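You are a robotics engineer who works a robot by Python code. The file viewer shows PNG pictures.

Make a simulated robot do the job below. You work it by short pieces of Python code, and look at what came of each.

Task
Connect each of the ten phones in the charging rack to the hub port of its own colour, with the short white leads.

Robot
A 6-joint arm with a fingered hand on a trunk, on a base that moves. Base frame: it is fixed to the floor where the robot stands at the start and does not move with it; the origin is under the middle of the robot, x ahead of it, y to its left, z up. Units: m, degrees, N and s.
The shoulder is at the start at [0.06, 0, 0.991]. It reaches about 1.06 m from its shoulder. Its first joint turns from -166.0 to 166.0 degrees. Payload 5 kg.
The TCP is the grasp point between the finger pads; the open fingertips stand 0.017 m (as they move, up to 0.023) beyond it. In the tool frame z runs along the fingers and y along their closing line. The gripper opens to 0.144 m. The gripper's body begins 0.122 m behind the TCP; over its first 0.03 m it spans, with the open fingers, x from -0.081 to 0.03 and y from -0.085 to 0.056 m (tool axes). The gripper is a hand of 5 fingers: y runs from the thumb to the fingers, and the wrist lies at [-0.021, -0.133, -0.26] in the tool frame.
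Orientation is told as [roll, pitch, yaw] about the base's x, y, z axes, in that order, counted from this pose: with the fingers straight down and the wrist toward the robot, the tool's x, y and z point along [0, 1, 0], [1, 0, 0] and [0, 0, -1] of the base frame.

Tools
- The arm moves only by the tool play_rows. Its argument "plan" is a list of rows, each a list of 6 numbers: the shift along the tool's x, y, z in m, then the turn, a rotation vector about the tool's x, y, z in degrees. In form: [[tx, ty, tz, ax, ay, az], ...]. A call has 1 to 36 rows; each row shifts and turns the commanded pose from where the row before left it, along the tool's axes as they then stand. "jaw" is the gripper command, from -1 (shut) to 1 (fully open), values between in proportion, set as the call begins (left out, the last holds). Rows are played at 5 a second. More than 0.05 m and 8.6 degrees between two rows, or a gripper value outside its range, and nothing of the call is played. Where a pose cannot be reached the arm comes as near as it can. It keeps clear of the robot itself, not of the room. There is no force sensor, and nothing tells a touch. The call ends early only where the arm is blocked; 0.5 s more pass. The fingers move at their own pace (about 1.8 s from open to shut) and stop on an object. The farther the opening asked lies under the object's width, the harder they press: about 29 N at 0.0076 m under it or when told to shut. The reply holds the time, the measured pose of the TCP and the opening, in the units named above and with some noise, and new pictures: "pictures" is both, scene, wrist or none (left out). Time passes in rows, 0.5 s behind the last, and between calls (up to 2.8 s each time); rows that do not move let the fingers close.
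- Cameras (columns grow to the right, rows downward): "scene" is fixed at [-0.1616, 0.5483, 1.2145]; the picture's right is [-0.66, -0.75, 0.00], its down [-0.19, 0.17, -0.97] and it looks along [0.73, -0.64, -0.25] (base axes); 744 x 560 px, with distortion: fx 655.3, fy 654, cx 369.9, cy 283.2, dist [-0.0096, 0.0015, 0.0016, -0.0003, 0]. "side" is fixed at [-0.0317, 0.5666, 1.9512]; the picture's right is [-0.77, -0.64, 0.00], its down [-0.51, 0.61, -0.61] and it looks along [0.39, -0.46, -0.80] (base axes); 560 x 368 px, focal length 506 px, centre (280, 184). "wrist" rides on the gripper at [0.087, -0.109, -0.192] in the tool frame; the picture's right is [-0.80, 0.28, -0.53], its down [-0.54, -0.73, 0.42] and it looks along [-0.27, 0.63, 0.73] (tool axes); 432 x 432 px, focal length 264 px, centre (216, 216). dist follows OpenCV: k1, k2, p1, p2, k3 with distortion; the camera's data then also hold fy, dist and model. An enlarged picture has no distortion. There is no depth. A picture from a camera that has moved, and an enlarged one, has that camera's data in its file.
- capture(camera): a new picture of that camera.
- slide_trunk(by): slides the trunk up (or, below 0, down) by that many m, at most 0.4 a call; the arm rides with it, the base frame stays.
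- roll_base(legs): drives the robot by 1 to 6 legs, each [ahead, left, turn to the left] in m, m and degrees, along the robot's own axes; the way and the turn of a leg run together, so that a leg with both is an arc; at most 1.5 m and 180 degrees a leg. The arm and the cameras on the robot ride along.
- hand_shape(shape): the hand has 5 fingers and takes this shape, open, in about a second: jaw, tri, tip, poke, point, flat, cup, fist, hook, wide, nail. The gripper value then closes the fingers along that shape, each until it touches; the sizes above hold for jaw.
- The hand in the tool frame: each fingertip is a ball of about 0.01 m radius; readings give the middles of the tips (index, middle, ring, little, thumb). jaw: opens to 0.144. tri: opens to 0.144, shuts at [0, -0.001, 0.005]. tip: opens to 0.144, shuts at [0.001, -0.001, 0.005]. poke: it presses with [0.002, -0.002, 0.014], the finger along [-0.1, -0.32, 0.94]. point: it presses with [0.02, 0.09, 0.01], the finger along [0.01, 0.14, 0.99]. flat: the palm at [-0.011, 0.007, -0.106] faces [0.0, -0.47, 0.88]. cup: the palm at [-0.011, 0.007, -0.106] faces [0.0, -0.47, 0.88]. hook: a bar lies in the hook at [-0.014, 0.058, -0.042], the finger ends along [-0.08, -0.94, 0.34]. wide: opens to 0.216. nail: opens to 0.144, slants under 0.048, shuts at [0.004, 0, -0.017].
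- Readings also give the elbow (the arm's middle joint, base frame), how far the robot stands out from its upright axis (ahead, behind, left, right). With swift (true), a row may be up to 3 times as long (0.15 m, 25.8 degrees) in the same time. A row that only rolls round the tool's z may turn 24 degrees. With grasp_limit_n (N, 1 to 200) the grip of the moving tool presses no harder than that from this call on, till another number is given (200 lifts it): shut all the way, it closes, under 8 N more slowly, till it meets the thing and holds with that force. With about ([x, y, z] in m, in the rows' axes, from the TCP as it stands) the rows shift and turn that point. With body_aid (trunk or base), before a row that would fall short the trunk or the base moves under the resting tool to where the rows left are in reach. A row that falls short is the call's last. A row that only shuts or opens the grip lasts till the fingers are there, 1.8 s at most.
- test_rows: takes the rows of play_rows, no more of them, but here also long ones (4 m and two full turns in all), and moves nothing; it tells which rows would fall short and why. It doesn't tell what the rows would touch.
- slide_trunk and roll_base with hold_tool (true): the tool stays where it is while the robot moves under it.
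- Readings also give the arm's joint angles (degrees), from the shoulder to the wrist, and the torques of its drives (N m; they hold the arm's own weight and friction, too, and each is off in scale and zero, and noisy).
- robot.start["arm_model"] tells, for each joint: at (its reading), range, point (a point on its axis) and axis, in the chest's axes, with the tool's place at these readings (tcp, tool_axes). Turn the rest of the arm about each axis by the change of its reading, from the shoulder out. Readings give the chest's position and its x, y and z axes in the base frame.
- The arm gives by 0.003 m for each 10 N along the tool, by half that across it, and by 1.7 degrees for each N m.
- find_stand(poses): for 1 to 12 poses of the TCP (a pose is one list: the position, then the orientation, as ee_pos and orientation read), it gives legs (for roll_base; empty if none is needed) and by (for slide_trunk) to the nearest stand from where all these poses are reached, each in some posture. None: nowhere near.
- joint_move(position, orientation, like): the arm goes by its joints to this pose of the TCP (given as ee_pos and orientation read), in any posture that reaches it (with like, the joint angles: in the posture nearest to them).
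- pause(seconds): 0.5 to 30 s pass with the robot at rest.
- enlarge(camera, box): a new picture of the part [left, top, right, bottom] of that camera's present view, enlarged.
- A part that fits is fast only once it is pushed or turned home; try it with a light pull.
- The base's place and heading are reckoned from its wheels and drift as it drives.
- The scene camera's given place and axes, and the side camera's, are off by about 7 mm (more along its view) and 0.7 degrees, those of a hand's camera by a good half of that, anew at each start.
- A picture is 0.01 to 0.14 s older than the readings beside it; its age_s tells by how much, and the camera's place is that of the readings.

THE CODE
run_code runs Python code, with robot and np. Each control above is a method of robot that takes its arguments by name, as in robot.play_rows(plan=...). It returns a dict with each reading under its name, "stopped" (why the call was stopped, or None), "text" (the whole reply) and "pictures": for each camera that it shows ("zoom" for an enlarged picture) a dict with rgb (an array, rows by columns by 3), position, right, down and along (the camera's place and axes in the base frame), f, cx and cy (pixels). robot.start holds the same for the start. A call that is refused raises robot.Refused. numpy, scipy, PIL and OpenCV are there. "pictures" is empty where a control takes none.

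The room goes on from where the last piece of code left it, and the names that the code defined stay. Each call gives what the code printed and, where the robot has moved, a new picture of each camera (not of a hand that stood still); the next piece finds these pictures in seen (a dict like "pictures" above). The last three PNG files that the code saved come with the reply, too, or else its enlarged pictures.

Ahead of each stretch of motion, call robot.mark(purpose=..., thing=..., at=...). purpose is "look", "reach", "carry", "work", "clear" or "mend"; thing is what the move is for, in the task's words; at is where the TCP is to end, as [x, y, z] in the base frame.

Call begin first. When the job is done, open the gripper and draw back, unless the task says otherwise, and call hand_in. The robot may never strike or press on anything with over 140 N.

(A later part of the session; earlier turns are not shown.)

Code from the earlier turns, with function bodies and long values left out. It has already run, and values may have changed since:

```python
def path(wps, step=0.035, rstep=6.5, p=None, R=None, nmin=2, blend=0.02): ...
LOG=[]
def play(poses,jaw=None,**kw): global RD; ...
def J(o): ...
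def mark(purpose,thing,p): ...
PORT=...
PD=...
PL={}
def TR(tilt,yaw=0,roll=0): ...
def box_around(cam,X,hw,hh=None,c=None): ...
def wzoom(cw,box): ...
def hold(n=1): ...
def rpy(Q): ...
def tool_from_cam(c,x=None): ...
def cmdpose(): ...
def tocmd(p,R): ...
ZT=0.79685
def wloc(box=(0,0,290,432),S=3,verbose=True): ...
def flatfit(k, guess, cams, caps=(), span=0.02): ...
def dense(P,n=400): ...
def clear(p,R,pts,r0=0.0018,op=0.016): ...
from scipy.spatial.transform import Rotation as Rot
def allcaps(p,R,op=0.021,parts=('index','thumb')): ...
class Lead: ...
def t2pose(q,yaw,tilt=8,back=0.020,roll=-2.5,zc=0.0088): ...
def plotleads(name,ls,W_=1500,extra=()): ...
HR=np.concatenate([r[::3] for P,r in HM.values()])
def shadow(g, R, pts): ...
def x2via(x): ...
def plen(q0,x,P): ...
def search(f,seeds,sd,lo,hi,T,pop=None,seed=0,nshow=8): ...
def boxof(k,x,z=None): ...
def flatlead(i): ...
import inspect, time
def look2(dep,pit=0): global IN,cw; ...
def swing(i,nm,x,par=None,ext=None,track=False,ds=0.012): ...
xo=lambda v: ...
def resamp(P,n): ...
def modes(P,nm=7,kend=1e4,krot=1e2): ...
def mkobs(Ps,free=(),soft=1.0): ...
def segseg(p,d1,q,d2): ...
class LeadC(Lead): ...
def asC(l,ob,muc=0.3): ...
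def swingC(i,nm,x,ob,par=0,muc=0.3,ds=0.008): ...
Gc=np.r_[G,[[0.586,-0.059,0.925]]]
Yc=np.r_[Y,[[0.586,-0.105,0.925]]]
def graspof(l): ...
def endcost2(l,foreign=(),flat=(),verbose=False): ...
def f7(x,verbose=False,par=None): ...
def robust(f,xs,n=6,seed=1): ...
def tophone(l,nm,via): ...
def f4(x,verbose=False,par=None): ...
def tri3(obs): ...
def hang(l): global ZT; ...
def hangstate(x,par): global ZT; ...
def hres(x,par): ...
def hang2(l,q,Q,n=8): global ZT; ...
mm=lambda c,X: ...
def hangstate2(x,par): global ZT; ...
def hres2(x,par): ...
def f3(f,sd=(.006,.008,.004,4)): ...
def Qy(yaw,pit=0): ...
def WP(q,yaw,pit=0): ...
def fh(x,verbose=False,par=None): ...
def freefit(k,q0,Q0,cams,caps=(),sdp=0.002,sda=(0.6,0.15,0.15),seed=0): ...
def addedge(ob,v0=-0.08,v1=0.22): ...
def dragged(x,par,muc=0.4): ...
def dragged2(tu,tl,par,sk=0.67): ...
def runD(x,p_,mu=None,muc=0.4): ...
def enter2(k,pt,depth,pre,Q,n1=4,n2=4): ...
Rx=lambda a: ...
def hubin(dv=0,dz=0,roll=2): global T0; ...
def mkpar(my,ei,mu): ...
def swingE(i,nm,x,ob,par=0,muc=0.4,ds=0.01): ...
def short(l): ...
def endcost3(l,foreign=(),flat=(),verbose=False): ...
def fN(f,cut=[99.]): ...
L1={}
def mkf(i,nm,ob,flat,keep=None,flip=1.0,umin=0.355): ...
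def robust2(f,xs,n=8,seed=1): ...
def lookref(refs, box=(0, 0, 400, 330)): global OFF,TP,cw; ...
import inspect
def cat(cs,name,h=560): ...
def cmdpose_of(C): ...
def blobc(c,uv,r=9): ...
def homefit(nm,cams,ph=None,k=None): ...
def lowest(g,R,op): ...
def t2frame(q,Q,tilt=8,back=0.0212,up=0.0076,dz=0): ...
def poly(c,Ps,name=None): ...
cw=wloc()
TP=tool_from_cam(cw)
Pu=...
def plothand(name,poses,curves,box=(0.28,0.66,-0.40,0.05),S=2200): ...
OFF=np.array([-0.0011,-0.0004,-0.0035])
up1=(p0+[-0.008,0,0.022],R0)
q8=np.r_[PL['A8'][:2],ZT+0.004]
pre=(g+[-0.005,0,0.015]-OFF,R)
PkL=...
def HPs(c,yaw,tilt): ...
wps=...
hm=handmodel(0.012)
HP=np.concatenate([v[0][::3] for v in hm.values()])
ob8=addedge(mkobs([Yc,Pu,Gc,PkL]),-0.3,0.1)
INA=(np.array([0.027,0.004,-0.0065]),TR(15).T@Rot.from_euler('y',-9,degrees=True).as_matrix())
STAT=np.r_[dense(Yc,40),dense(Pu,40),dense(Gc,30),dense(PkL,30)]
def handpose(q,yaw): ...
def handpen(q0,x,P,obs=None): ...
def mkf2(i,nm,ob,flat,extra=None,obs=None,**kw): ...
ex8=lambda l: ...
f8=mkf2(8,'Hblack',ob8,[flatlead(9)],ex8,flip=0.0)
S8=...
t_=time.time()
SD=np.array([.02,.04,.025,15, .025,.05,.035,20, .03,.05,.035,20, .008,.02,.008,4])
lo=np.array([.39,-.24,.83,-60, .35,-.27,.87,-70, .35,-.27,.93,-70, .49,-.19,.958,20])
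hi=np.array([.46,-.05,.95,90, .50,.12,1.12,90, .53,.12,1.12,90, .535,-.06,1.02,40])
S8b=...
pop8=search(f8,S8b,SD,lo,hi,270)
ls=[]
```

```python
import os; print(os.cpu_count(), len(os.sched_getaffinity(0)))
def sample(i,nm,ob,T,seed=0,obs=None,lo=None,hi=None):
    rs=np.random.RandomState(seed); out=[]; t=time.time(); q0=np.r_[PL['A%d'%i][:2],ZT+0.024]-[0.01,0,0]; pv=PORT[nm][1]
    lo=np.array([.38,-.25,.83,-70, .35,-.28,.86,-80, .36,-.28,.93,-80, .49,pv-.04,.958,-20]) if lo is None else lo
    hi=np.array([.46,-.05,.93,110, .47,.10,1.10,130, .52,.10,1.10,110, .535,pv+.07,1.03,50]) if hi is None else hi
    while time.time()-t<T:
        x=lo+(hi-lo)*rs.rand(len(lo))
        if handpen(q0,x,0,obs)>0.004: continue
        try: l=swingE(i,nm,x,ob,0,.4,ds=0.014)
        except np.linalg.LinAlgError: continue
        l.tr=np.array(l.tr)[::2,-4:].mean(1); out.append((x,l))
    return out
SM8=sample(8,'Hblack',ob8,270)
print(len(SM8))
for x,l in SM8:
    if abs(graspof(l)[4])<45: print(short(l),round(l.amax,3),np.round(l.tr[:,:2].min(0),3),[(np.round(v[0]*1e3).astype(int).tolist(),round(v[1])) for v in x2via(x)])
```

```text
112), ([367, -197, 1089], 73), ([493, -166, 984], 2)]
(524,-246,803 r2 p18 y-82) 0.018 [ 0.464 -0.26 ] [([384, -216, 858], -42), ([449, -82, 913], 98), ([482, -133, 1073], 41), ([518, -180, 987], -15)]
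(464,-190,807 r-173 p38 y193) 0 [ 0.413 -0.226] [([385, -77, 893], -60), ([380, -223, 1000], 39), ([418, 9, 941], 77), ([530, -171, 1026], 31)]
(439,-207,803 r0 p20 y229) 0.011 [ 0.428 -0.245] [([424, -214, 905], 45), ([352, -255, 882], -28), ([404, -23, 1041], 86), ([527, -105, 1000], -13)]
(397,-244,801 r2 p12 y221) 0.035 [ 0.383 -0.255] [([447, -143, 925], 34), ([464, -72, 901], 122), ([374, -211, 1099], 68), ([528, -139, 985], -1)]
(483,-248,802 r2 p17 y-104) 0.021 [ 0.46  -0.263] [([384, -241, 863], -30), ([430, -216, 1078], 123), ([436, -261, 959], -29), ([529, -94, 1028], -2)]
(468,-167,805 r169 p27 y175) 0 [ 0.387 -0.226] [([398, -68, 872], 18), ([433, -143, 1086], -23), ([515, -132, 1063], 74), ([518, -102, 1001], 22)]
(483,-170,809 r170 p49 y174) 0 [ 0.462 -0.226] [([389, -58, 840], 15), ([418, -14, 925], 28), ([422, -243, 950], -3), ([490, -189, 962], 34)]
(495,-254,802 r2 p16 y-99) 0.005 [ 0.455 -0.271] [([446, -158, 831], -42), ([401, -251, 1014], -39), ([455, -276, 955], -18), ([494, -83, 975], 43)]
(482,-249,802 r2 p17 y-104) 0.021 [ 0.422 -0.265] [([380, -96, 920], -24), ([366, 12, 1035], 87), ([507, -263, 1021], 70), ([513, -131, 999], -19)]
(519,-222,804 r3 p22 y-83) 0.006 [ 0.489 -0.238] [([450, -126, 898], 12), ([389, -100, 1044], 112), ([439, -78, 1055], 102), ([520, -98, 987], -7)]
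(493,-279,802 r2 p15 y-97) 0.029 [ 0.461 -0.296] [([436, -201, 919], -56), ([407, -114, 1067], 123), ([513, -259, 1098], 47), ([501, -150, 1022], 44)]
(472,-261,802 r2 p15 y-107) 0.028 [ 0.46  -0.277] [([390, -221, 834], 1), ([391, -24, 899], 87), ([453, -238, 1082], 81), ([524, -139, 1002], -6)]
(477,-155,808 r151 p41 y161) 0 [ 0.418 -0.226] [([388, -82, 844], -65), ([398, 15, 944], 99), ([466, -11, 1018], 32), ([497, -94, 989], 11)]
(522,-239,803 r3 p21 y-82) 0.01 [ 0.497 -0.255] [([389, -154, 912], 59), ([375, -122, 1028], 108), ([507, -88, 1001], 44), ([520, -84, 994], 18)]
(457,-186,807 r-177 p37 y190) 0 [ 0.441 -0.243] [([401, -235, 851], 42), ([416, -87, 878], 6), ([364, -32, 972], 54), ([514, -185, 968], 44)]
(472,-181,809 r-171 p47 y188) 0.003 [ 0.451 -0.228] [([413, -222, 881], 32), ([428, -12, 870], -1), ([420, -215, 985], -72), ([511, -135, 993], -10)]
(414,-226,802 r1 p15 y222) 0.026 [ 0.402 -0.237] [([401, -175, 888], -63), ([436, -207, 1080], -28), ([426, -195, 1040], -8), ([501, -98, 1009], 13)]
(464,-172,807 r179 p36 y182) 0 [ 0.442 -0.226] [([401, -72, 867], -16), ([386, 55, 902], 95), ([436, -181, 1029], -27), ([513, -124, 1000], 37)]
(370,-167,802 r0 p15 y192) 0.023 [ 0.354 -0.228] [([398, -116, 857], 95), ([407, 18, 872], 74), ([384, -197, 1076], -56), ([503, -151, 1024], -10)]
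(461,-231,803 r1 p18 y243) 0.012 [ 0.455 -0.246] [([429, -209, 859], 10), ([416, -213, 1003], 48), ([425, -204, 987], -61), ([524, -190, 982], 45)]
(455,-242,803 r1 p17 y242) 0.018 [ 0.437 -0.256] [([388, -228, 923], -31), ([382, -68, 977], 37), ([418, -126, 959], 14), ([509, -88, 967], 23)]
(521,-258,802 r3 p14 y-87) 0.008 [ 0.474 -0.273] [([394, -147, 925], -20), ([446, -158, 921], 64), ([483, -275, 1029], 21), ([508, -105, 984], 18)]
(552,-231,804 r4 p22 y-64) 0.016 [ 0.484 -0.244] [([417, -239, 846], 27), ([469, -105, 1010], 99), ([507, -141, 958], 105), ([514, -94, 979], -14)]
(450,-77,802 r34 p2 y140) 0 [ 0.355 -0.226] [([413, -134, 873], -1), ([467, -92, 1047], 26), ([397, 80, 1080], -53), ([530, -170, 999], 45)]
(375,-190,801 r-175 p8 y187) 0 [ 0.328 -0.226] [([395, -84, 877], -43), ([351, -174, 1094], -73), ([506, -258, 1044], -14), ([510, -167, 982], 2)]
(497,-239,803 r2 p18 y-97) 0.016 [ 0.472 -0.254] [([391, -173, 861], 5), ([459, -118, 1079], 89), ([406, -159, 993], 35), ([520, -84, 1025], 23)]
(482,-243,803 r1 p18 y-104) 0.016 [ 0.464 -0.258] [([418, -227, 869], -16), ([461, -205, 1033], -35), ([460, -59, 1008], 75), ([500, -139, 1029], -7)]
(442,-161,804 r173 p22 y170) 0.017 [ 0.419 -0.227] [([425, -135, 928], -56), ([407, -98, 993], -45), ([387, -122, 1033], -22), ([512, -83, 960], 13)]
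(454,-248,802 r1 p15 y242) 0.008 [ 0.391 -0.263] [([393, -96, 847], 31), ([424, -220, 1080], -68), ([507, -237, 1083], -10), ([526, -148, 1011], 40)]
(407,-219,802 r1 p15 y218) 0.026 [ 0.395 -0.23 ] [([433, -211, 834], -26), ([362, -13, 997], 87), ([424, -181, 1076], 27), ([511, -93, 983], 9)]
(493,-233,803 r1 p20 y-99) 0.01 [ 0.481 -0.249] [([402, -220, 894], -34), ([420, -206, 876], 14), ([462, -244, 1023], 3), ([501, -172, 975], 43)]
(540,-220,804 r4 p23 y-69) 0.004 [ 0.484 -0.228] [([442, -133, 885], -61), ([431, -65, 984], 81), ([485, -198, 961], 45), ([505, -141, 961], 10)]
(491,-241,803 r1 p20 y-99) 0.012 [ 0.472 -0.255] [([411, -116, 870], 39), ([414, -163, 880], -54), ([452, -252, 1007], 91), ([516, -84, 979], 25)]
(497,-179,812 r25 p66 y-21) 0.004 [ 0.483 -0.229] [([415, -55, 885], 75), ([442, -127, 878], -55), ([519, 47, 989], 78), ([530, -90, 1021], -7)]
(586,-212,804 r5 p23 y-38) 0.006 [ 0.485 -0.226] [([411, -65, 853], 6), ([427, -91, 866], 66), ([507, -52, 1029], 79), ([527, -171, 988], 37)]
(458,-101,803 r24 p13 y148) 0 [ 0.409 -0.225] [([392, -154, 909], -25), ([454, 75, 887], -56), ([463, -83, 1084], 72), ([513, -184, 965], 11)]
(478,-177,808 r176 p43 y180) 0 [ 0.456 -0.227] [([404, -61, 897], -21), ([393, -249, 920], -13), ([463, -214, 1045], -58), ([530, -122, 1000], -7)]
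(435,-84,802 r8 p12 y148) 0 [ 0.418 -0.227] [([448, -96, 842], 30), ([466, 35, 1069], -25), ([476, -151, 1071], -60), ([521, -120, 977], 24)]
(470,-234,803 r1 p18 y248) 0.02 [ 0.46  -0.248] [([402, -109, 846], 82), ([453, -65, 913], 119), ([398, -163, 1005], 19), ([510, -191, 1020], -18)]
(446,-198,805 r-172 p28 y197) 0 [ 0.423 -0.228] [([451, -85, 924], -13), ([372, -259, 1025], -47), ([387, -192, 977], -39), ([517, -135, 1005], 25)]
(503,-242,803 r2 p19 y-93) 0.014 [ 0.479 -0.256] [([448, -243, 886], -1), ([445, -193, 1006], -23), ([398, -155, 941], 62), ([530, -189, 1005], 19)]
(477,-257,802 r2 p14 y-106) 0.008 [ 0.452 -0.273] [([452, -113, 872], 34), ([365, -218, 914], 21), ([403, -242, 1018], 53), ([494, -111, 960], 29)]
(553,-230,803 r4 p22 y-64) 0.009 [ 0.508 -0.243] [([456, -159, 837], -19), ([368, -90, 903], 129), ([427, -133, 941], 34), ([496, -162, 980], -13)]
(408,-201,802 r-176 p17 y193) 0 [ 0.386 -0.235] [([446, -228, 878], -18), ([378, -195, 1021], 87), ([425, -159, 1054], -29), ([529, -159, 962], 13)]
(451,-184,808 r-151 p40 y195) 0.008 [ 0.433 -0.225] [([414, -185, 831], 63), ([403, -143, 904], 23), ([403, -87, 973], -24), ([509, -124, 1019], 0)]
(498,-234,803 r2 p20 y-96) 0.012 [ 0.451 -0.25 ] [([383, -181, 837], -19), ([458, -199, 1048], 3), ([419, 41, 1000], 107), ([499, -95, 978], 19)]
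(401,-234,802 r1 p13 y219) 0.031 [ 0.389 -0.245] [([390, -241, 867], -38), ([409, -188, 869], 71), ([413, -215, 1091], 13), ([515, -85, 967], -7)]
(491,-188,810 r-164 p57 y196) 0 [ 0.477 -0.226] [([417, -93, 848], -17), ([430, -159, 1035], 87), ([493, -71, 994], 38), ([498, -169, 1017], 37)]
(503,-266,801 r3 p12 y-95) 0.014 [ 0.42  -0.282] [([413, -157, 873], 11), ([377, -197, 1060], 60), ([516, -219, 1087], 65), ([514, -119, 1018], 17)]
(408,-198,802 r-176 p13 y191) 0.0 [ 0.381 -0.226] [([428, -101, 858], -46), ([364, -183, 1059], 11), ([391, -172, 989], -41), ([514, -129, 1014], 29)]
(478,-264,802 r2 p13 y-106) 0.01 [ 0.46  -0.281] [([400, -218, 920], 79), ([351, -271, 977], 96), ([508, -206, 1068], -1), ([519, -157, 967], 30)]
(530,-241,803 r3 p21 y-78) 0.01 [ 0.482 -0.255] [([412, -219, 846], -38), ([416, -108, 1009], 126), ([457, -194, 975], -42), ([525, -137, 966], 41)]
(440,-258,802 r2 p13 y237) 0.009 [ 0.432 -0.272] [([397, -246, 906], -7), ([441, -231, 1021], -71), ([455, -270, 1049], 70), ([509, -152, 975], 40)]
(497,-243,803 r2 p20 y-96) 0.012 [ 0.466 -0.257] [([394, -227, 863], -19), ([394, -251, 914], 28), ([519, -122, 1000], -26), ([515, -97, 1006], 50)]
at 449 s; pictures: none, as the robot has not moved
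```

```python
print(os.cpu_count())
good=[(x,l) for x,l in SM8 if abs(graspof(l)[4])<35 and l.fq[0]<0.445 and l.fq[1]>-0.225]
for x,l in good: print(short(l),round(l.amax,3),np.round(l.tr[:,:2].min(0),3),[(np.round(v[0]*1e3).astype(int).tolist(),round(v[1])) for v in x2via(x)])
plotleads('a',[l for x,l in good][:8],extra=[Yc,Pu,Gc,PkL])
print(len(SM8))
```

```text
2
(444,-83,802 r27 p5 y145) 0.0 [ 0.37  -0.226] [([400, -117, 882], 6), ([417, -171, 1030], 7), ([418, 35, 1087], -71), ([500, -153, 1017], 49)]
(425,-181,804 r179 p23 y183) 0 [ 0.4   -0.226] [([398, -230, 857], -58), ([358, 45, 899], 38), ([484, -107, 956], -42), ([509, -133, 983], 35)]
(402,-187,800 r175 p6 y184) 0 [ 0.346 -0.228] [([457, -92, 898], -26), ([376, -217, 1081], -18), ([432, -92, 1062], 80), ([496, -144, 1019], 37)]
(368,-179,802 r0 p13 y196) 0.027 [ 0.353 -0.228] [([444, -65, 860], 0), ([408, -57, 1096], 66), ([422, -180, 1091], -54), ([522, -89, 1006], 10)]
(379,-200,802 r0 p14 y204) 0.028 [ 0.364 -0.227] [([389, -178, 830], 6), ([430, -127, 881], -67), ([404, -216, 1094], -51), ([526, -127, 999], 16)]
(414,-176,802 r178 p14 y181) 0 [ 0.396 -0.257] [([387, -147, 852], -21), ([434, -269, 1070], 13), ([440, -75, 1040], -14), ([495, -156, 970], 19)]
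(418,-214,802 r0 p17 y221) 0.017 [ 0.406 -0.231] [([383, -250, 857], 13), ([427, -241, 1022], 88), ([390, -122, 1018], 6), ([526, -86, 1016], -15)]
(421,-198,802 r-178 p16 y191) 0 [ 0.4   -0.248] [([424, -167, 870], 55), ([361, -217, 1064], 82), ([405, -137, 1087], 75), ([518, -167, 961], 10)]
(406,-212,802 r1 p15 y216) 0.025 [ 0.393 -0.226] [([380, -221, 908], 75), ([442, -76, 1095], 3), ([456, -256, 1000], 57), ([501, -87, 1007], 0)]
(410,-104,802 r-1 p17 y229) 0.113 [ 0.397 -0.226] [([384, -68, 883], -67), ([391, -5, 977], 126), ([428, -156, 1070], 24), ([521, -103, 1006], 10)]
(368,-207,802 r0 p13 y202) 0.03 [ 0.333 -0.231] [([407, -227, 873], 49), ([361, -164, 1061], 56), ([393, -219, 1084], -25), ([498, -81, 980], -11)]
(353,-171,801 r0 p12 y188) 0.031 [ 0.326 -0.246] [([417, -163, 923], -46), ([361, -245, 1077], 14), ([384, -54, 1021], -42), ([517, -154, 975], 16)]
(432,-212,803 r0 p18 y226) 0.016 [ 0.422 -0.226] [([426, -184, 913], -20), ([381, -67, 975], 14), ([385, -88, 974], -5), ([523, -88, 1014], 8)]
(351,-164,801 r0 p12 y185) 0.032 [ 0.325 -0.226] [([422, -176, 906], -58), ([354, -120, 1075], -22), ([388, 73, 959], -9), ([523, -163, 975], 8)]
(417,-220,802 r1 p15 y221) 0.025 [ 0.405 -0.231] [([457, -160, 928], -36), ([408, -217, 862], -30), ([425, -116, 1081], 41), ([510, -83, 1002], 3)]
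(372,-207,802 r0 p14 y204) 0.028 [ 0.354 -0.234] [([420, -246, 926], 23), ([356, -21, 925], -58), ([493, -205, 948], -69), ([523, -119, 959], -4)]
(444,-216,803 r0 p19 y232) 0.011 [ 0.435 -0.227] [([410, -155, 870], -32), ([389, -259, 938], 2), ([375, -196, 972], -37), ([506, -175, 1011], 4)]
(428,-184,802 r176 p15 y184) 0 [ 0.412 -0.225] [([424, -195, 884], -34), ([458, -152, 1006], -54), ([461, -177, 1093], -5), ([517, -168, 1020], 36)]
(391,-147,802 r176 p14 y168) 0 [ 0.371 -0.226] [([402, -101, 849], -43), ([352, 47, 978], 29), ([378, -239, 987], 18), ([522, -136, 1018], 6)]
(406,-215,802 r2 p13 y216) 0.03 [ 0.393 -0.226] [([397, -75, 917], -25), ([411, 73, 1023], 59), ([450, -178, 1096], 5), ([504, -111, 1002], 4)]
(427,-185,803 r-179 p22 y186) 0 [ 0.389 -0.226] [([382, -123, 833], -50), ([369, -226, 1043], -60), ([384, -110, 954], 62), ([512, -95, 961], 40)]
(402,-167,801 r173 p9 y175) 0 [ 0.381 -0.225] [([388, -103, 896], 44), ([354, -176, 1039], 24), ([364, -80, 1074], 87), ([530, -133, 992], -3)]
(432,-177,802 r177 p16 y181) 0 [ 0.369 -0.268] [([395, -185, 858], -43), ([366, -225, 1092], 73), ([510, -63, 986], -49), ([512, -137, 1014], 17)]
(413,-165,802 r175 p15 y174) 0 [ 0.396 -0.226] [([449, -197, 880], 18), ([389, -19, 892], 89), ([366, -132, 1033], 1), ([520, -187, 1020], -15)]
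(410,-152,802 r172 p15 y169) 0 [ 0.369 -0.226] [([384, -164, 853], 57), ([376, -249, 1061], -67), ([480, 73, 948], 26), ([510, -103, 1003], -1)]
(373,-204,802 r0 p15 y204) 0.023 [ 0.354 -0.226] [([380, -153, 919], 93), ([365, 47, 868], -61), ([515, -133, 942], 9), ([492, -189, 998], -5)]
(403,-203,802 r0 p16 y212) 0.021 [ 0.39  -0.226] [([427, -145, 841], -44), ([465, -279, 976], 79), ([394, -105, 1014], -31), ([530, -90, 1012], -19)]
(440,-99,803 r27 p12 y150) 0.0 [ 0.362 -0.226] [([403, -112, 927], -19), ([405, -61, 1089], -28), ([514, -81, 1054], 68), ([497, -84, 1028], 41)]
(432,-191,804 r-178 p23 y190) 0 [ 0.413 -0.226] [([423, -155, 883], -27), ([361, -133, 1048], 63), ([495, -108, 951], 19), ([492, -144, 973], 39)]
(376,-208,802 r0 p14 y205) 0.027 [ 0.36  -0.227] [([421, -105, 920], -22), ([365, -86, 932], 127), ([366, -207, 1058], -7), ([515, -102, 1006], 22)]
(381,-222,802 r1 p14 y210) 0.031 [ 0.362 -0.231] [([389, -190, 899], -36), ([366, -250, 1063], -29), ([392, -131, 1037], 31), ([532, -116, 998], 30)]
(434,-171,804 r174 p22 y177) 0 [ 0.413 -0.237] [([428, -190, 883], 34), ([413, -276, 944], 86), ([416, -86, 989], -42), ([499, -109, 1003], 45)]
(436,-180,805 r-179 p27 y184) 0 [ 0.417 -0.225] [([390, -140, 886], 42), ([378, -116, 870], -72), ([410, -94, 1048], 64), ([508, -108, 1010], 24)]
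(395,-157,801 r155 p6 y173) 0 [ 0.372 -0.258] [([421, -220, 892], 14), ([425, -253, 1072], 0), ([393, -90, 1088], 52), ([505, -158, 1006], -14)]
(400,-214,802 r0 p15 y214) 0.023 [ 0.387 -0.227] [([409, -81, 904], -38), ([399, -279, 1053], -30), ([373, -29, 967], 24), ([497, -104, 1029], -12)]
(414,-184,801 r178 p13 y183) 0 [ 0.396 -0.225] [([384, -167, 866], -26), ([413, -132, 1088], 50), ([417, -199, 1043], 95), ([518, -100, 1007], 46)]
(425,-177,805 r-159 p26 y181) 0.017 [ 0.409 -0.227] [([459, -117, 832], 13), ([459, -168, 1082], 49), ([453, -141, 1093], 2), ([519, -121, 1004], 1)]
(349,-136,801 r-1 p12 y176) 0.03 [ 0.326 -0.225] [([438, -179, 869], 21), ([366, -144, 1086], -42), ([410, 27, 972], -49), ([499, -83, 988], 8)]
(433,-116,803 r25 p12 y160) 0.0 [ 0.397 -0.226] [([429, -206, 904], -50), ([407, -76, 1057], -55), ([360, -77, 956], 29), ([491, -137, 986], -9)]
(353,-117,802 r-1 p13 y171) 0.021 [ 0.332 -0.225] [([438, -238, 884], 29), ([374, 5, 1075], 126), ([364, -162, 1087], -70), ([502, -133, 1011], -4)]
(421,-217,802 r1 p17 y223) 0.018 [ 0.41  -0.229] [([398, -189, 913], 12), ([365, -139, 938], -64), ([492, -2, 1004], 53), ([505, -88, 994], -12)]
(412,-179,802 r-175 p17 y188) 0.013 [ 0.367 -0.226] [([441, -106, 842], 37), ([361, 88, 941], -76), ([441, -234, 1041], 59), ([529, -94, 980], 5)]
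(428,-203,803 r-175 p20 y196) 0.0 [ 0.381 -0.225] [([401, -169, 835], -43), ([350, -143, 1055], 41), ([494, -213, 1045], 62), ([505, -179, 1011], 17)]
(399,-193,802 r0 p16 y208) 0.023 [ 0.385 -0.225] [([391, -73, 831], 52), ([447, -7, 895], 55), ([380, -104, 1041], -9), ([513, -87, 980], -8)]
(392,-216,802 r0 p15 y212) 0.025 [ 0.36  -0.225] [([395, -176, 926], 17), ([390, 86, 1028], 66), ([426, -244, 1097], -64), ([520, -186, 959], -19)]
(439,-207,803 r0 p20 y229) 0.011 [ 0.428 -0.245] [([424, -214, 905], 45), ([352, -255, 882], -28), ([404, -23, 1041], 86), ([527, -105, 1000], -13)]
(370,-167,802 r0 p15 y192) 0.023 [ 0.354 -0.228] [([398, -116, 857], 95), ([407, 18, 872], 74), ([384, -197, 1076], -56), ([503, -151, 1024], -10)]
(375,-190,801 r-175 p8 y187) 0 [ 0.328 -0.226] [([395, -84, 877], -43), ([351, -174, 1094], -73), ([506, -258, 1044], -14), ([510, -167, 982], 2)]
(442,-161,804 r173 p22 y170) 0.017 [ 0.419 -0.227] [([425, -135, 928], -56), ([407, -98, 993], -45), ([387, -122, 1033], -22), ([512, -83, 960], 13)]
(407,-219,802 r1 p15 y218) 0.026 [ 0.395 -0.23 ] [([433, -211, 834], -26), ([362, -13, 997], 87), ([424, -181, 1076], 27), ([511, -93, 983], 9)]
(435,-84,802 r8 p12 y148) 0 [ 0.418 -0.227] [([448, -96, 842], 30), ([466, 35, 1069], -25), ([476, -151, 1071], -60), ([521, -120, 977], 24)]
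(408,-201,802 r-176 p17 y193) 0 [ 0.386 -0.235] [([446, -228, 878], -18), ([378, -195, 1021], 87), ([425, -159, 1054], -29), ([529, -159, 962], 13)]
(408,-198,802 r-176 p13 y191) 0.0 [ 0.381 -0.226] [([428, -101, 858], -46), ([364, -183, 1059], 11), ([391, -172, 989], -41), ([514, -129, 1014], 29)]
471
at 449 s; pictures: a.png
```

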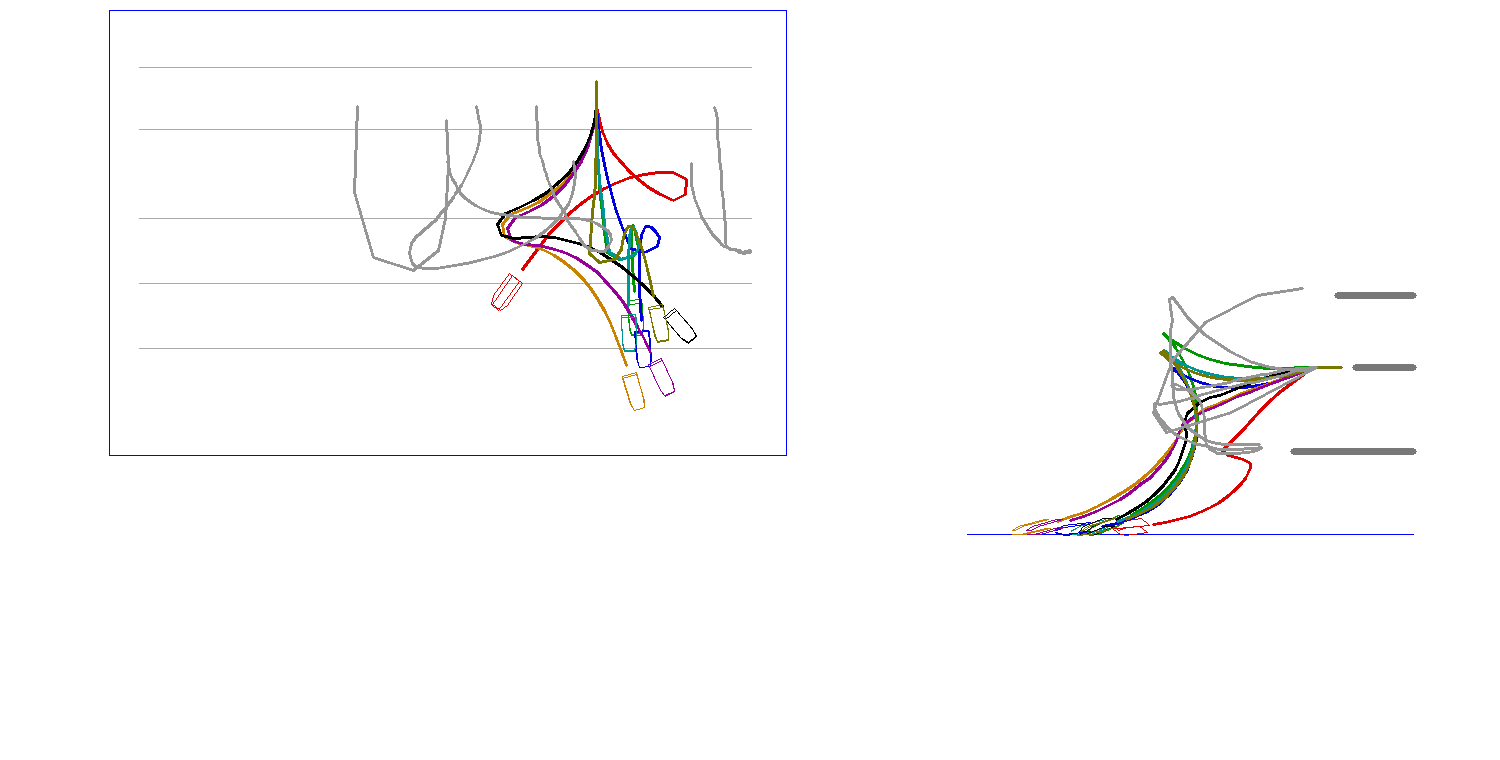

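```python
g9,R9=t2pose(np.r_[PL['A9'][:2],0],1,12,back=0.0212,zc=0.011)
def ex8(l):
    X=dense(l.xs,50); return (max(shadow(g9,R9,X).max()+0.01,0)/0.008)**2+(max(shadow(g9-[0.045,0,-0.03],R9,X).max()+0.005,0)/0.012)**2+(min(l.fq[1]+0.11,0)/0.04)**2
f8=mkf2(8,'Hblack',ob8,[flatlead(9)],ex8,flip=0.0,umin=0.345)
fam=[x for x,l in good if abs(rpy(l.fQ)[0])<10 and l.fq[1]>-0.185 and l.fq[0]<0.38]
lo=np.array([.39,-.24,.83,-60, .35,-.27,.87,-70, .35,-.27,.93,-70, .49,-.19,.958,15]); hi=np.array([.46,-.05,.95,60, .50,.10,1.10,70, .53,.10,1.10,70, .535,-.07,1.02,35])
for x in fam: print(f8(x,True)[0])
S8c=fam+[[0.44,-0.17,0.86,0,0.37,-0.14,1.085,-40,0.40,-0.03,1.0,-30,0.51,-0.11,0.975,20]]
pop8=search(f8,S8c,SD*0.7,lo,hi,265)
```

```text
(368,-182,802 r0 p13 y197) {'yaw': 1.7}
14.562437986536775
(353,-171,801 r0 p12 y188) {'yaw': 1.6}
15.387500897698388
(352,-165,801 r0 p12 y185) {'yaw': 1.5}
15.238620225513852
(349,-130,801 r-1 p12 y173) {'yaw': 1.3}
13.33104668409423
(353,-118,802 r-1 p13 y171) {'yaw': 1.3}
17.640138132268273
(368,-171,802 r0 p15 y193) {'yaw': 1.7}
15.769966855570155
520
8.2 [([458, -150, 884], 3), ([353, -93, 1071], -55), ([419, -58, 995], -28), ([534, -111, 973], 16)]
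8.4 [([460, -159, 889], 0), ([355, -89, 1058], -52), ([413, -54, 998], -30), ([533, -107, 969], 16)]
8.5 [([448, -165, 830], -3), ([352, -100, 1050], -49), ([390, -49, 988], -21), ([525, -107, 976], 17)]
8.9 [([456, -167, 877], 0), ([356, -91, 1062], -59), ([422, -66, 990], -32), ([531, -109, 972], 16)]
8.9 [([455, -152, 835], 2), ([354, -114, 1075], -65), ([380, -47, 975], -29), ([527, -114, 978], 18)]
8.9 [([454, -158, 838], 3), ([354, -120, 1072], -65), ([378, -54, 978], -28), ([526, -110, 979], 17)]
9.0 [([460, -160, 863], -6), ([354, -109, 1074], -52), ([398, -73, 991], -25), ([531, -102, 974], 15)]
9.1 [([457, -173, 830], 0), ([350, -88, 1057], -48), ([389, -41, 983], -18), ([527, -102, 977], 16)]
at 449 s; pictures: none, as the robot has not moved
```

```python
lo[15]=18
gN=fN(f8)
pop8r=search(gN,[x for c,x in pop8[:7]],SD*0.4,lo,hi,200,nshow=5)
out8=robust2(f8,[x for c,x in pop8r[:6]]+[x for c,x in pop8[:3]])
```

```text
152
13.1 [([453, -155, 889], 2), ([350, -109, 1068], -47), ([400, -79, 1001], -34), ([531, -110, 973], 18)]
13.1 [([460, -167, 888], -6), ([353, -117, 1076], -38), ([404, -80, 1017], -40), ([533, -104, 973], 19)]
13.4 [([460, -166, 891], -5), ([350, -97, 1066], -38), ([403, -78, 1014], -41), ([531, -105, 974], 18)]
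13.4 [([451, -157, 889], 3), ([356, -112, 1074], -49), ([403, -79, 1000], -35), ([530, -110, 973], 18)]
13.6 [([451, -162, 889], 0), ([352, -119, 1076], -40), ([405, -77, 1007], -34), ([534, -109, 972], 18)]
13.3 20.4 [([460, -166, 891], -5), ([350, -97, 1066], -38), ([403, -78, 1014], -41), ([531, -105, 974], 18)] 
     (353,-157,801 r0 p13 y183)(358,-159,802 r0 p13 y186)(365,-123,801 r177 p12 y163)(368,-191,801 r0 p8 y200)(385,-145,802 r85 p1 y173)(371,-137,800 r176 p6 y167)(366,-120,801 r177 p12 y162)(370,-203,800 r0 p6 y203)
13.5 21.5 [([454, -175, 883], 4), ([351, -128, 1068], -36), ([385, -43, 1013], -30), ([535, -112, 973], 18)] 
     (355,-160,802 r0 p13 y185)(369,-201,802 r0 p13 y201)(361,-139,801 r179 p12 y169)(369,-195,801 r0 p9 y200)(355,-167,802 r0 p13 y187)(359,-165,802 r0 p13 y188)(363,-132,801 r178 p12 y167)(382,-190,802 r-44 p3 y207)
14.2 21.0 [([451, -162, 889], 0), ([352, -119, 1076], -40), ([405, -77, 1007], -34), ([534, -109, 972], 18)] 
     (350,-150,801 r-1 p12 y180)(368,-203,802 r1 p13 y201)(363,-130,801 r178 p12 y166)(353,-175,800 r0 p6 y192)(357,-173,802 r0 p13 y189)(367,-200,802 r0 p13 y200)(364,-135,801 r178 p13 y167)(383,-214,801 r1 p9 y209)
14.8 22.5 [([460, -167, 888], -6), ([353, -117, 1076], -38), ([404, -80, 1017], -40), ([533, -104, 973], 19)] 
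     (349,-141,801 r-1 p12 y177)(360,-173,802 r0 p13 y190)(345,-119,802 r-1 p14 y169)(364,-182,800 r3 p4 y197)(350,-157,801 r0 p12 y182)(363,-184,802 r0 p13 y195)(336,-102,804 r-9 p12 y164)(358,-197,800 r0 p6 y198)
15.8 25.7 [([453, -155, 889], 2), ([350, -109, 1068], -47), ([400, -79, 1001], -34), ([531, -110, 973], 18)] 
     (353,-158,801 r0 p12 y184)(364,-188,802 r0 p13 y196)(323,-116,802 r2 p16 y169)(367,-191,801 r0 p9 y199)(373,-189,802 r0 p14 y198)(372,-145,800 r176 p7 y170)(371,-113,801 r176 p11 y159)(388,-184,802 r-58 p2 y213)
at 449 s; pictures: none, as the robot has not moved
```

```python
x8=out8[0][2].copy()
c,l8=f8(x8,True); T8=np.r_[l8.xs,[l8.fq+l8.fQ[:,0]*0.012]]; print(np.round(T8*1e3).astype(int).tolist())
ob9=addedge(mkobs([Yc,Pu,Gc,T8],free=(3,)),-0.3,0.1)
ST9=np.r_[STAT,dense(T8,40)]
lo9=np.array([.38,-.27,.83,-60, .35,-.30,.87,-75, .35,-.30,.93,-75, .49,-.21,.958,10]); hi9=np.array([.45,-.19,.95,60, .46,-.05,1.10,80, .50,-.05,1.10,80, .535,-.13,1.03,40])
SM9=sample(9,'Hbrown',ob9,270,obs=ST9,lo=lo9,hi=hi9); print(len(SM9))
good9=[(x,l) for x,l in SM9 if abs(graspof(l)[4])<30 and l.fq[0]<0.42]
for x,l in good9: print(short(l),round(l.amax,3),np.round(l.tr[:,:2].min(0),3),[(np.round(v[0]*1e3).astype(int).tolist(),round(v[1])) for v in x2via(x)])
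```

```text
9 [ 0.393 -0.268] [([384, -197, 894], -58), ([388, -119, 982], 77), ([413, -218, 1070], 10), ([521, -146, 1006], 23)]
(397,-270,802 r1 p13 y216) 0.03 [ 0.381 -0.28 ] [([389, -224, 938], -10), ([450, -174, 1013], 54), ([435, -277, 1097], -37), ([522, -170, 992], 17)]
(405,-283,801 r1 p12 y221) 0.032 [ 0.393 -0.295] [([395, -201, 945], 4), ([421, -175, 935], -31), ([397, -252, 1083], 58), ([511, -181, 1026], 17)]
(395,-237,801 r-178 p12 y187) 0 [ 0.373 -0.275] [([387, -199, 837], -6), ([381, -261, 1050], 36), ([372, -142, 1065], 45), ([494, -155, 1010], 36)]
(375,-225,800 r176 p3 y181) 0 [ 0.351 -0.27 ] [([416, -233, 946], 36), ([411, -217, 1064], -4), ([364, -186, 1078], -6), ([491, -161, 1030], 35)]
(396,-226,802 r178 p13 y181) 0 [ 0.374 -0.269] [([414, -234, 926], -3), ([433, -258, 992], 53), ([377, -184, 1034], -46), ([524, -204, 1026], 24)]
(366,-254,801 r0 p11 y201) 0.037 [ 0.327 -0.273] [([404, -261, 882], 19), ([360, -223, 1062], 25), ([381, -260, 1084], -31), ([498, -130, 980], 14)]
(382,-184,800 r169 p3 y164) 0.011 [ 0.36 -0.27] [([424, -249, 939], 31), ([357, -104, 1093], 71), ([460, -269, 1028], -31), ([534, -153, 1002], 31)]
(394,-260,801 r1 p12 y212) 0.032 [ 0.373 -0.271] [([391, -234, 889], 59), ([355, -225, 1066], 27), ([474, -135, 1059], 1), ([499, -145, 999], 14)]
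(399,-262,802 r1 p13 y215) 0.031 [ 0.386 -0.272] [([447, -234, 948], -37), ([403, -259, 872], -38), ([410, -192, 1081], 24), ([510, -131, 1002], 20)]
(401,-218,801 r174 p10 y178) 0.002 [ 0.384 -0.268] [([403, -217, 865], -38), ([383, -78, 976], -40), ([398, -299, 1058], -40), ([517, -208, 1018], 16)]
(409,-286,802 r0 p15 y224) 0.026 [ 0.398 -0.298] [([415, -268, 946], 2), ([356, -129, 932], -58), ([475, -251, 948], -66), ([523, -158, 959], 17)]
(398,-198,802 r150 p7 y169) 0.013 [ 0.381 -0.268] [([380, -200, 880], 49), ([405, -192, 938], -62), ([396, -148, 1060], 9), ([524, -197, 1000], 36)]
(392,-223,802 r178 p13 y173) 0.018 [ 0.374 -0.272] [([382, -246, 838], -7), ([443, -151, 1025], -46), ([389, -259, 1073], -32), ([515, -199, 967], 20)]
(393,-250,802 r0 p13 y210) 0.027 [ 0.379 -0.268] [([395, -200, 934], -30), ([406, -68, 1026], 27), ([434, -233, 1096], -6), ([504, -152, 1002], 20)]
(413,-222,801 r177 p13 y180) 0 [ 0.383 -0.268] [([402, -219, 882], -48), ([374, -175, 1052], -73), ([442, -271, 1033], 55), ([500, -170, 1014], 15)]
(413,-216,802 r175 p14 y177) 0.0 [ 0.39  -0.268] [([412, -217, 937], 13), ([374, -181, 1024], -45), ([460, -109, 1019], 58), ([500, -167, 1022], 31)]
(395,-257,800 r-175 p7 y193) 0 [ 0.372 -0.268] [([445, -232, 879], 53), ([350, -217, 1063], -5), ([402, -153, 999], -24), ([502, -185, 1025], 39)]
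(378,-240,801 r-177 p8 y187) 0 [ 0.356 -0.268] [([387, -211, 909], 16), ([354, -232, 1042], 2), ([354, -168, 1074], 61), ([530, -168, 992], 17)]
(388,-252,802 r0 p13 y209) 0.028 [ 0.367 -0.271] [([441, -206, 934], -33), ([361, -125, 1080], 67), ([429, -139, 949], -32), ([514, -140, 993], 28)]
(387,-263,801 r4 p8 y211) 0.027 [ 0.345 -0.298] [([394, -244, 864], -42), ([365, -264, 1093], 38), ([491, -157, 986], -50), ([512, -171, 1014], 26)]
(418,-216,802 r176 p16 y176) 0 [ 0.399 -0.269] [([423, -202, 927], -31), ([356, -231, 911], -71), ([396, -170, 1041], -16), ([499, -164, 1012], 31)]
(408,-230,802 r178 p14 y183) 0 [ 0.389 -0.268] [([440, -249, 890], -1), ([385, -128, 901], 50), ([355, -203, 1033], -9), ([520, -207, 1020], 12)]
(393,-286,802 r1 p13 y218) 0.033 [ 0.375 -0.297] [([414, -246, 877], 46), ([363, -293, 920], 6), ([351, -274, 1049], -6), ([533, -137, 978], 21)]
(410,-280,801 r1 p12 y222) 0.033 [ 0.398 -0.292] [([428, -225, 931], 10), ([414, -223, 1084], 5), ([409, -165, 955], -34), ([504, -169, 1008], 19)]
(418,-242,802 r-179 p14 y190) 0 [ 0.395 -0.299] [([404, -212, 915], 60), ([362, -299, 1042], 13), ([454, -112, 1014], -20), ([525, -180, 1003], 37)]
(386,-259,802 r0 p14 y210) 0.027 [ 0.371 -0.27 ] [([383, -236, 857], 24), ([374, -280, 1063], -66), ([463, -68, 948], 12), ([510, -146, 1003], 18)]
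(398,-274,802 r0 p15 y218) 0.022 [ 0.372 -0.285] [([380, -231, 937], 49), ([364, -85, 878], -61), ([495, -203, 942], -2), ([492, -209, 998], 16)]
(403,-226,801 r175 p9 y181) 0.001 [ 0.381 -0.278] [([424, -243, 846], 58), ([377, -285, 934], -36), ([395, -211, 1067], -66), ([506, -202, 1029], 14)]
(418,-250,802 r-175 p16 y195) 0 [ 0.4   -0.268] [([414, -232, 924], -27), ([431, -293, 1083], -60), ([422, -257, 993], 25), ([496, -187, 1007], 35)]
(409,-261,802 r0 p15 y218) 0.022 [ 0.397 -0.272] [([422, -228, 843], -42), ([455, -299, 981], 42), ([381, -185, 1014], -35), ([530, -136, 1012], 10)]
(406,-266,802 r0 p15 y218) 0.023 [ 0.391 -0.276] [([443, -259, 935], 11), ([395, -184, 1053], 56), ([449, -285, 1067], -71), ([507, -174, 994], 18)]
(419,-207,803 r167 p17 y172) 0.001 [ 0.4   -0.269] [([414, -262, 844], -10), ([370, -70, 919], -17), ([427, -217, 1043], 19), ([532, -143, 1001], 23)]
(411,-278,802 r1 p13 y222) 0.028 [ 0.348 -0.289] [([386, -252, 924], 28), ([377, -202, 1068], -64), ([435, -271, 1099], -7), ([531, -198, 1029], 12)]
(372,-253,802 r0 p13 y204) 0.031 [ 0.351 -0.269] [([416, -212, 938], -28), ([364, -173, 939], 78), ([356, -252, 1058], -15), ([515, -145, 1006], 28)]
(419,-293,802 r1 p13 y228) 0.032 [ 0.385 -0.306] [([413, -250, 894], -53), ([382, -104, 1018], -71), ([435, -246, 1096], 46), ([496, -179, 993], 15)]
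(377,-258,801 r0 p12 y207) 0.032 [ 0.36  -0.268] [([388, -246, 913], -37), ([364, -281, 1065], -38), ([380, -202, 1037], 16), ([532, -155, 998], 31)]
(395,-267,802 r0 p14 y215) 0.028 [ 0.381 -0.278] [([417, -202, 843], 40), ([422, -246, 1039], 40), ([366, -233, 1039], -16), ([524, -167, 1020], 13)]
(414,-209,802 r176 p17 y173) 0 [ 0.395 -0.268] [([431, -233, 892], -26), ([380, -253, 956], -38), ([378, -60, 1006], 30), ([507, -164, 994], 28)]
(406,-207,802 r154 p8 y170) 0.013 [ 0.386 -0.268] [([401, -222, 923], 24), ([398, -169, 1048], -39), ([383, -179, 1014], -71), ([516, -177, 999], 37)]
(403,-207,803 r160 p14 y173) 0.002 [ 0.386 -0.268] [([402, -255, 895], -29), ([436, -289, 968], 46), ([362, -128, 969], -55), ([504, -208, 1003], 20)]
(374,-226,800 r-179 p7 y182) 0 [ 0.349 -0.283] [([416, -258, 904], -4), ([419, -282, 1073], -16), ([381, -175, 1088], 33), ([505, -186, 1006], 13)]
(388,-202,800 r173 p7 y172) 0.0 [ 0.362 -0.267] [([386, -222, 891], 21), ([355, -235, 1032], -22), ([396, -95, 1065], 40), ([518, -134, 960], 15)]
(351,-243,801 r0 p10 y193) 0.035 [ 0.289 -0.285] [([412, -248, 865], 58), ([355, -294, 1085], -50), ([356, -185, 1080], -28), ([532, -141, 978], 23)]
(412,-216,802 r164 p12 y181) 0.003 [ 0.389 -0.268] [([429, -195, 885], 26), ([350, -158, 1036], -16), ([480, -179, 978], 10), ([531, -155, 1026], 23)]
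(372,-221,801 r179 p9 y180) 0 [ 0.336 -0.268] [([403, -200, 847], -56), ([357, -169, 920], 42), ([358, -241, 1071], -68), ([525, -201, 1019], 34)]
(408,-270,802 r0 p14 y220) 0.025 [ 0.396 -0.281] [([406, -202, 918], -39), ([395, -299, 1055], -38), ([362, -135, 967], 10), ([497, -147, 1029], 13)]
(392,-237,801 r-179 p9 y186) 0 [ 0.374 -0.267] [([383, -237, 873], -30), ([408, -203, 1088], 21), ([404, -246, 1043], 68), ([518, -144, 1007], 38)]
(404,-258,802 r-165 p10 y195) 0.008 [ 0.335 -0.268] [([449, -260, 854], -15), ([364, -66, 1079], -7), ([424, -284, 1073], 46), ([508, -172, 1005], 24)]
(394,-273,801 r1 p12 y215) 0.032 [ 0.365 -0.288] [([399, -246, 892], 59), ([404, -286, 1086], -28), ([356, -282, 959], 23), ([507, -137, 1015], 20)]
(411,-220,800 r172 p6 y173) 0.029 [ 0.385 -0.269] [([416, -244, 843], 11), ([436, -79, 1093], -56), ([410, -288, 1038], 63), ([521, -179, 1013], 40)]
(360,-232,801 r0 p10 y194) 0.04 [ 0.334 -0.268] [([431, -242, 877], 1), ([364, -210, 1086], -47), ([397, -98, 972], -49), ([499, -131, 988], 22)]
(413,-211,803 r176 p19 y174) 0 [ 0.391 -0.268] [([392, -197, 905], 37), ([383, -175, 918], 57), ([381, -163, 1001], -67), ([509, -147, 996], 19)]
(402,-231,802 r179 p13 y184) 0 [ 0.374 -0.27 ] [([425, -217, 935], -57), ([381, -120, 975], 71), ([418, -268, 1084], -74), ([524, -209, 991], 16)]
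at 449 s; pictures: none, as the robot has not moved
```

```python
g,R=t2pose(q8,np.degrees(PL['A8'][2]),13,back=0.0212,zc=0.011)
print(clear(g,R,boxof('A',PL['A9']),r0=0,op=0.009))
mark('clear','pink lead',tocmd(*up1)[0])
play(hold(2)+path([tocmd(*up1)],nmin=2),jaw=J(0.012))
mark('reach','white lead 8, hub plug',tocmd(*pre)[0])
play(path([tocmd(*w) for w in wps[1:]],step=0.04,rstep=6.5,blend=0.02),jaw=J(0.009))
k='A'
lookref(['A8','A9'])
```

```text
{'index': 2.4, 'thumb': 39.5, 'middle': 23.0, 'ring': 26.6, 'little': 34.0, 'palm': 75.0}
t 450.5 stop None cmd [ 567.9  -34.2 1004.2] open 0.0126 tips [  4.5  17.  -14.8   2.9 -17.9 -18. ] tq [1.18, -30.67, 0.57, -17.71, -2.71, -1.39, -0.02] chz 0.8716
t 453.8 stop None cmd [ 480.5 -202.3  809. ] open 0.0091 tips [  5.2  15.7 -15.9   2.9 -15.6 -16.9] tq [0.87, -23.55, 0.03, -17.84, -2.28, -0.44, 0.06] chz 0.8713
loc inliers 53 d [-2.1 -1.  -0.5]
tool-cmd (rack) [-0.17 -2.75 -5.75]
flat [ 506.4 -202. ] -2.2 18.2
flat [ 491.9 -245.8] -1.3 20.2
[[-1.0, 0.7], [-1.5, 1.3]] OFF [-1.39 -1.76 -3.  ]
at 454 s; pictures: scene, wrist, side, a.png
```

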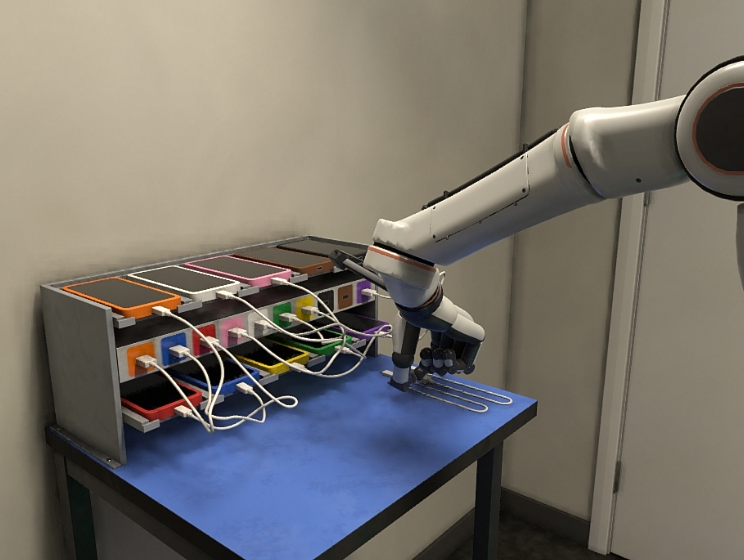

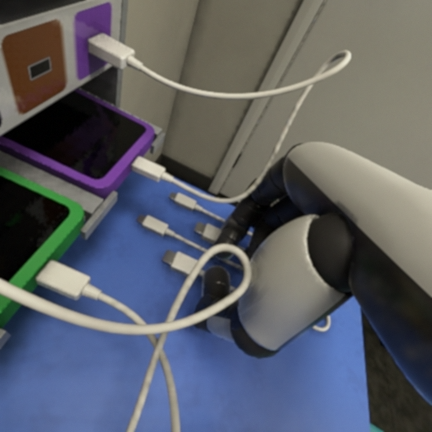

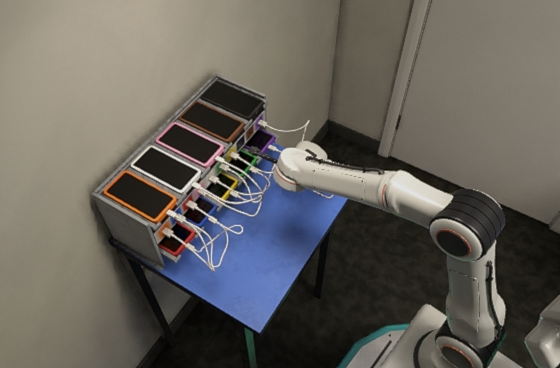

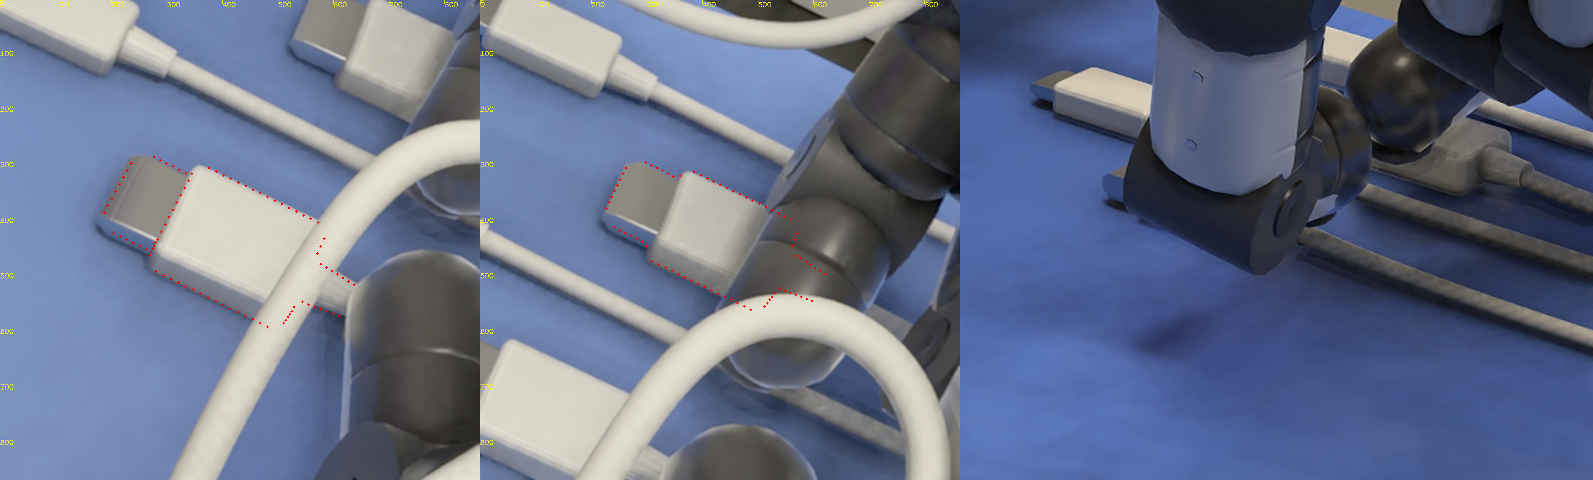

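```python
def lookref2(refs,box=(0,0,400,330),zs=None):
    global cw,TP,OFF
    cw=wloc(box); p,R_=tool_from_cam(cw); o=p-cmdpose()[0]; print('tool-cmd (rack)',np.round(o*1e3,2)); c0=cw['p'].copy()
    Z=[wzoom(cw,box_around('wrist',np.r_[PL[nm][:2],ZT+PD[nm[0]]['h']],40)) for nm in refs]
    for z_ in (zs or [o[2]]):
        dz=np.array([0,0,z_-o[2]]); ds_=[]
        for nm,z in zip(refs,Z):
            x_=flatfit(nm[0],PL[nm],[dict(z,p=z['p']+dz)],allcaps(p+dz,R_,0.009),span=0.004); ds_.append(PL[nm][:2]-x_[:2])
        d=np.r_[np.mean(ds_,0),0]+dz; OFF=o+d; print(np.round(np.array(ds_)*1e3,1).tolist(),'OFF',np.round(OFF*1e3,2))
    TP=(p+d,R_)
lookref2(['A8','C8','C9'],zs=[-0.003,-0.0057])
for C_,r_ in LOG[-60:]:
    if C_['p'][2]<0.82: print(np.round(cmdpose_of(C_)[0]*1e3,1), np.round((np.array(r_['ee_pos'])-C_['p'])*1e3,1), r_['orientation'], r_['opening'],r_['joint torques'])
```

```text
loc inliers 52 d [-2.1 -1.1 -0.5]
tool-cmd (rack) [-0.18 -2.76 -5.74]
flat [ 506.4 -202.1] -2.1 18.2
flat [ 546.7 -227.2] -1.4 42.6
flat [ 532.1 -270. ] -0.1 39.2
[[-1.0, 0.7], [-1.5, 1.4], [-1.5, 1.8]] OFF [-1.5  -1.45 -3.  ]
flat [ 506.3 -200.6] -1.9 18.9
flat [ 546.2 -225.4] -1.3 42.6
flat [ 531.9 -267.8] -0.2 39.5
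[[-0.8, -0.7], [-1.1, -0.3], [-1.3, -0.5]] OFF [-1.22 -3.28 -5.7 ]
[462.  -69.9 808.5] [-1.7 -1.3 -4.5] [8.5, -2.7, -25.7] 0.0118 [1.09, -18.55, 0.12, -18.51, -0.79, -1.68, -0.01]
[465.5 -69.8 793.1] [-0.9 -1.8 -3.4] [8.4, -2.7, -25.1] 0.0126 [1.67, -16.17, 0.22, -17.19, -0.69, -1.45, -0.04]
[465.5 -69.8 793.1] [-0.6 -1.9 -3.6] [8.5, -2.6, -25.3] 0.0001 [1.44, -16.6, 0.3, -16.91, -0.77, -1.38, 0.07]
[445.1   2.3 808.3] [-0.3 -1.2 -5.4] [8.6, -2.2, -84.0] 0.0107 [1.28, -21.78, -0.2, -16.77, -2.41, -0.16, 0.0]
[445.8   1.9 793.3] [ 1.2 -2.3 -4.2] [8.7, -2.2, -84.0] 0.0111 [-0.23, -19.83, 0.27, -14.84, -1.57, -0.16, -0.01]
[445.8   1.9 793.3] [ 0.3 -2.9 -4.4] [8.6, -2.1, -84.0] 0.0002 [0.6, -20.79, 0.23, -15.05, -1.57, -0.22, -0.17]
[441.8   4.9 813.4] [-0.3 -0.9 -5.9] [8.6, -2.1, -83.8] 0.0001 [1.14, -21.78, 0.02, -16.79, -2.42, -0.03, -0.04]
[ 452.7 -147.9  808.7] [-0.2 -2.1 -6.4] [8.3, -2.2, -82.0] 0.0094 [1.06, -22.56, 0.27, -16.49, -2.43, -0.45, 0.04]
[ 453.5 -148.5  794.1] [ 0.9 -2.5 -4.3] [8.8, -2.3, -82.8] 0.0101 [0.53, -20.08, -0.2, -15.43, -1.73, -0.19, 0.01]
[ 453.5 -148.5  794.1] [ 1.2 -2.6 -4.5] [8.8, -2.2, -82.8] 0.0 [0.51, -20.08, -0.1, -15.33, -1.49, -0.18, -0.04]
[ 445.5 -144.5  814.2] [-0.4 -1.9 -5.9] [8.6, -2.1, -82.7] 0.0 [1.38, -21.43, 0.71, -17.22, -2.37, -0.4, 0.09]
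[367.3 -20.2 815.7] [-0.8 -3.1 -7.4] [-5.3, -3.0, 89.9] 0.0144 [1.88, -20.33, 0.28, -16.18, 2.04, 1.57, 0.13]
[376.1 -19.1 801.8] [-1.4 -2.1 -6.9] [-5.2, -2.8, 90.4] 0.0144 [0.94, -20.21, 0.37, -15.9, 2.02, 1.64, 0.04]
[376.1 -19.1 801.8] [-1.4 -2.2 -6.9] [-5.4, -2.9, 90.3] 0.0 [0.69, -20.55, 0.41, -16.39, 1.93, 1.66, 0.1]
[316.8  67.  813.3] [-0.5 -3.5 -6.7] [-21.1, -2.5, 93.4] 0.0128 [0.76, -11.59, -0.14, -16.83, 1.92, 1.3, 0.27]
[322.9  68.5 798.5] [-0.7 -3.4 -7.3] [-21.1, -2.5, 93.4] 0.013 [1.84, -12.31, 0.24, -16.03, 1.93, 1.22, 0.13]
[322.9  68.5 798.5] [-0.9 -3.3 -7.1] [-21.1, -2.5, 93.4] 0.0001 [1.35, -12.22, 0.57, -16.2, 1.83, 1.06, -0.02]
[ 480.5 -202.3  809. ] [ 1.2 -2.9 -5.3] [13.6, -2.1, -81.7] 0.0091 [0.87, -23.55, 0.03, -17.84, -2.28, -0.44, 0.06]
at 454 s; pictures: 3883_zoom.png, 3884_zoom.png, 3885_zoom.png
```

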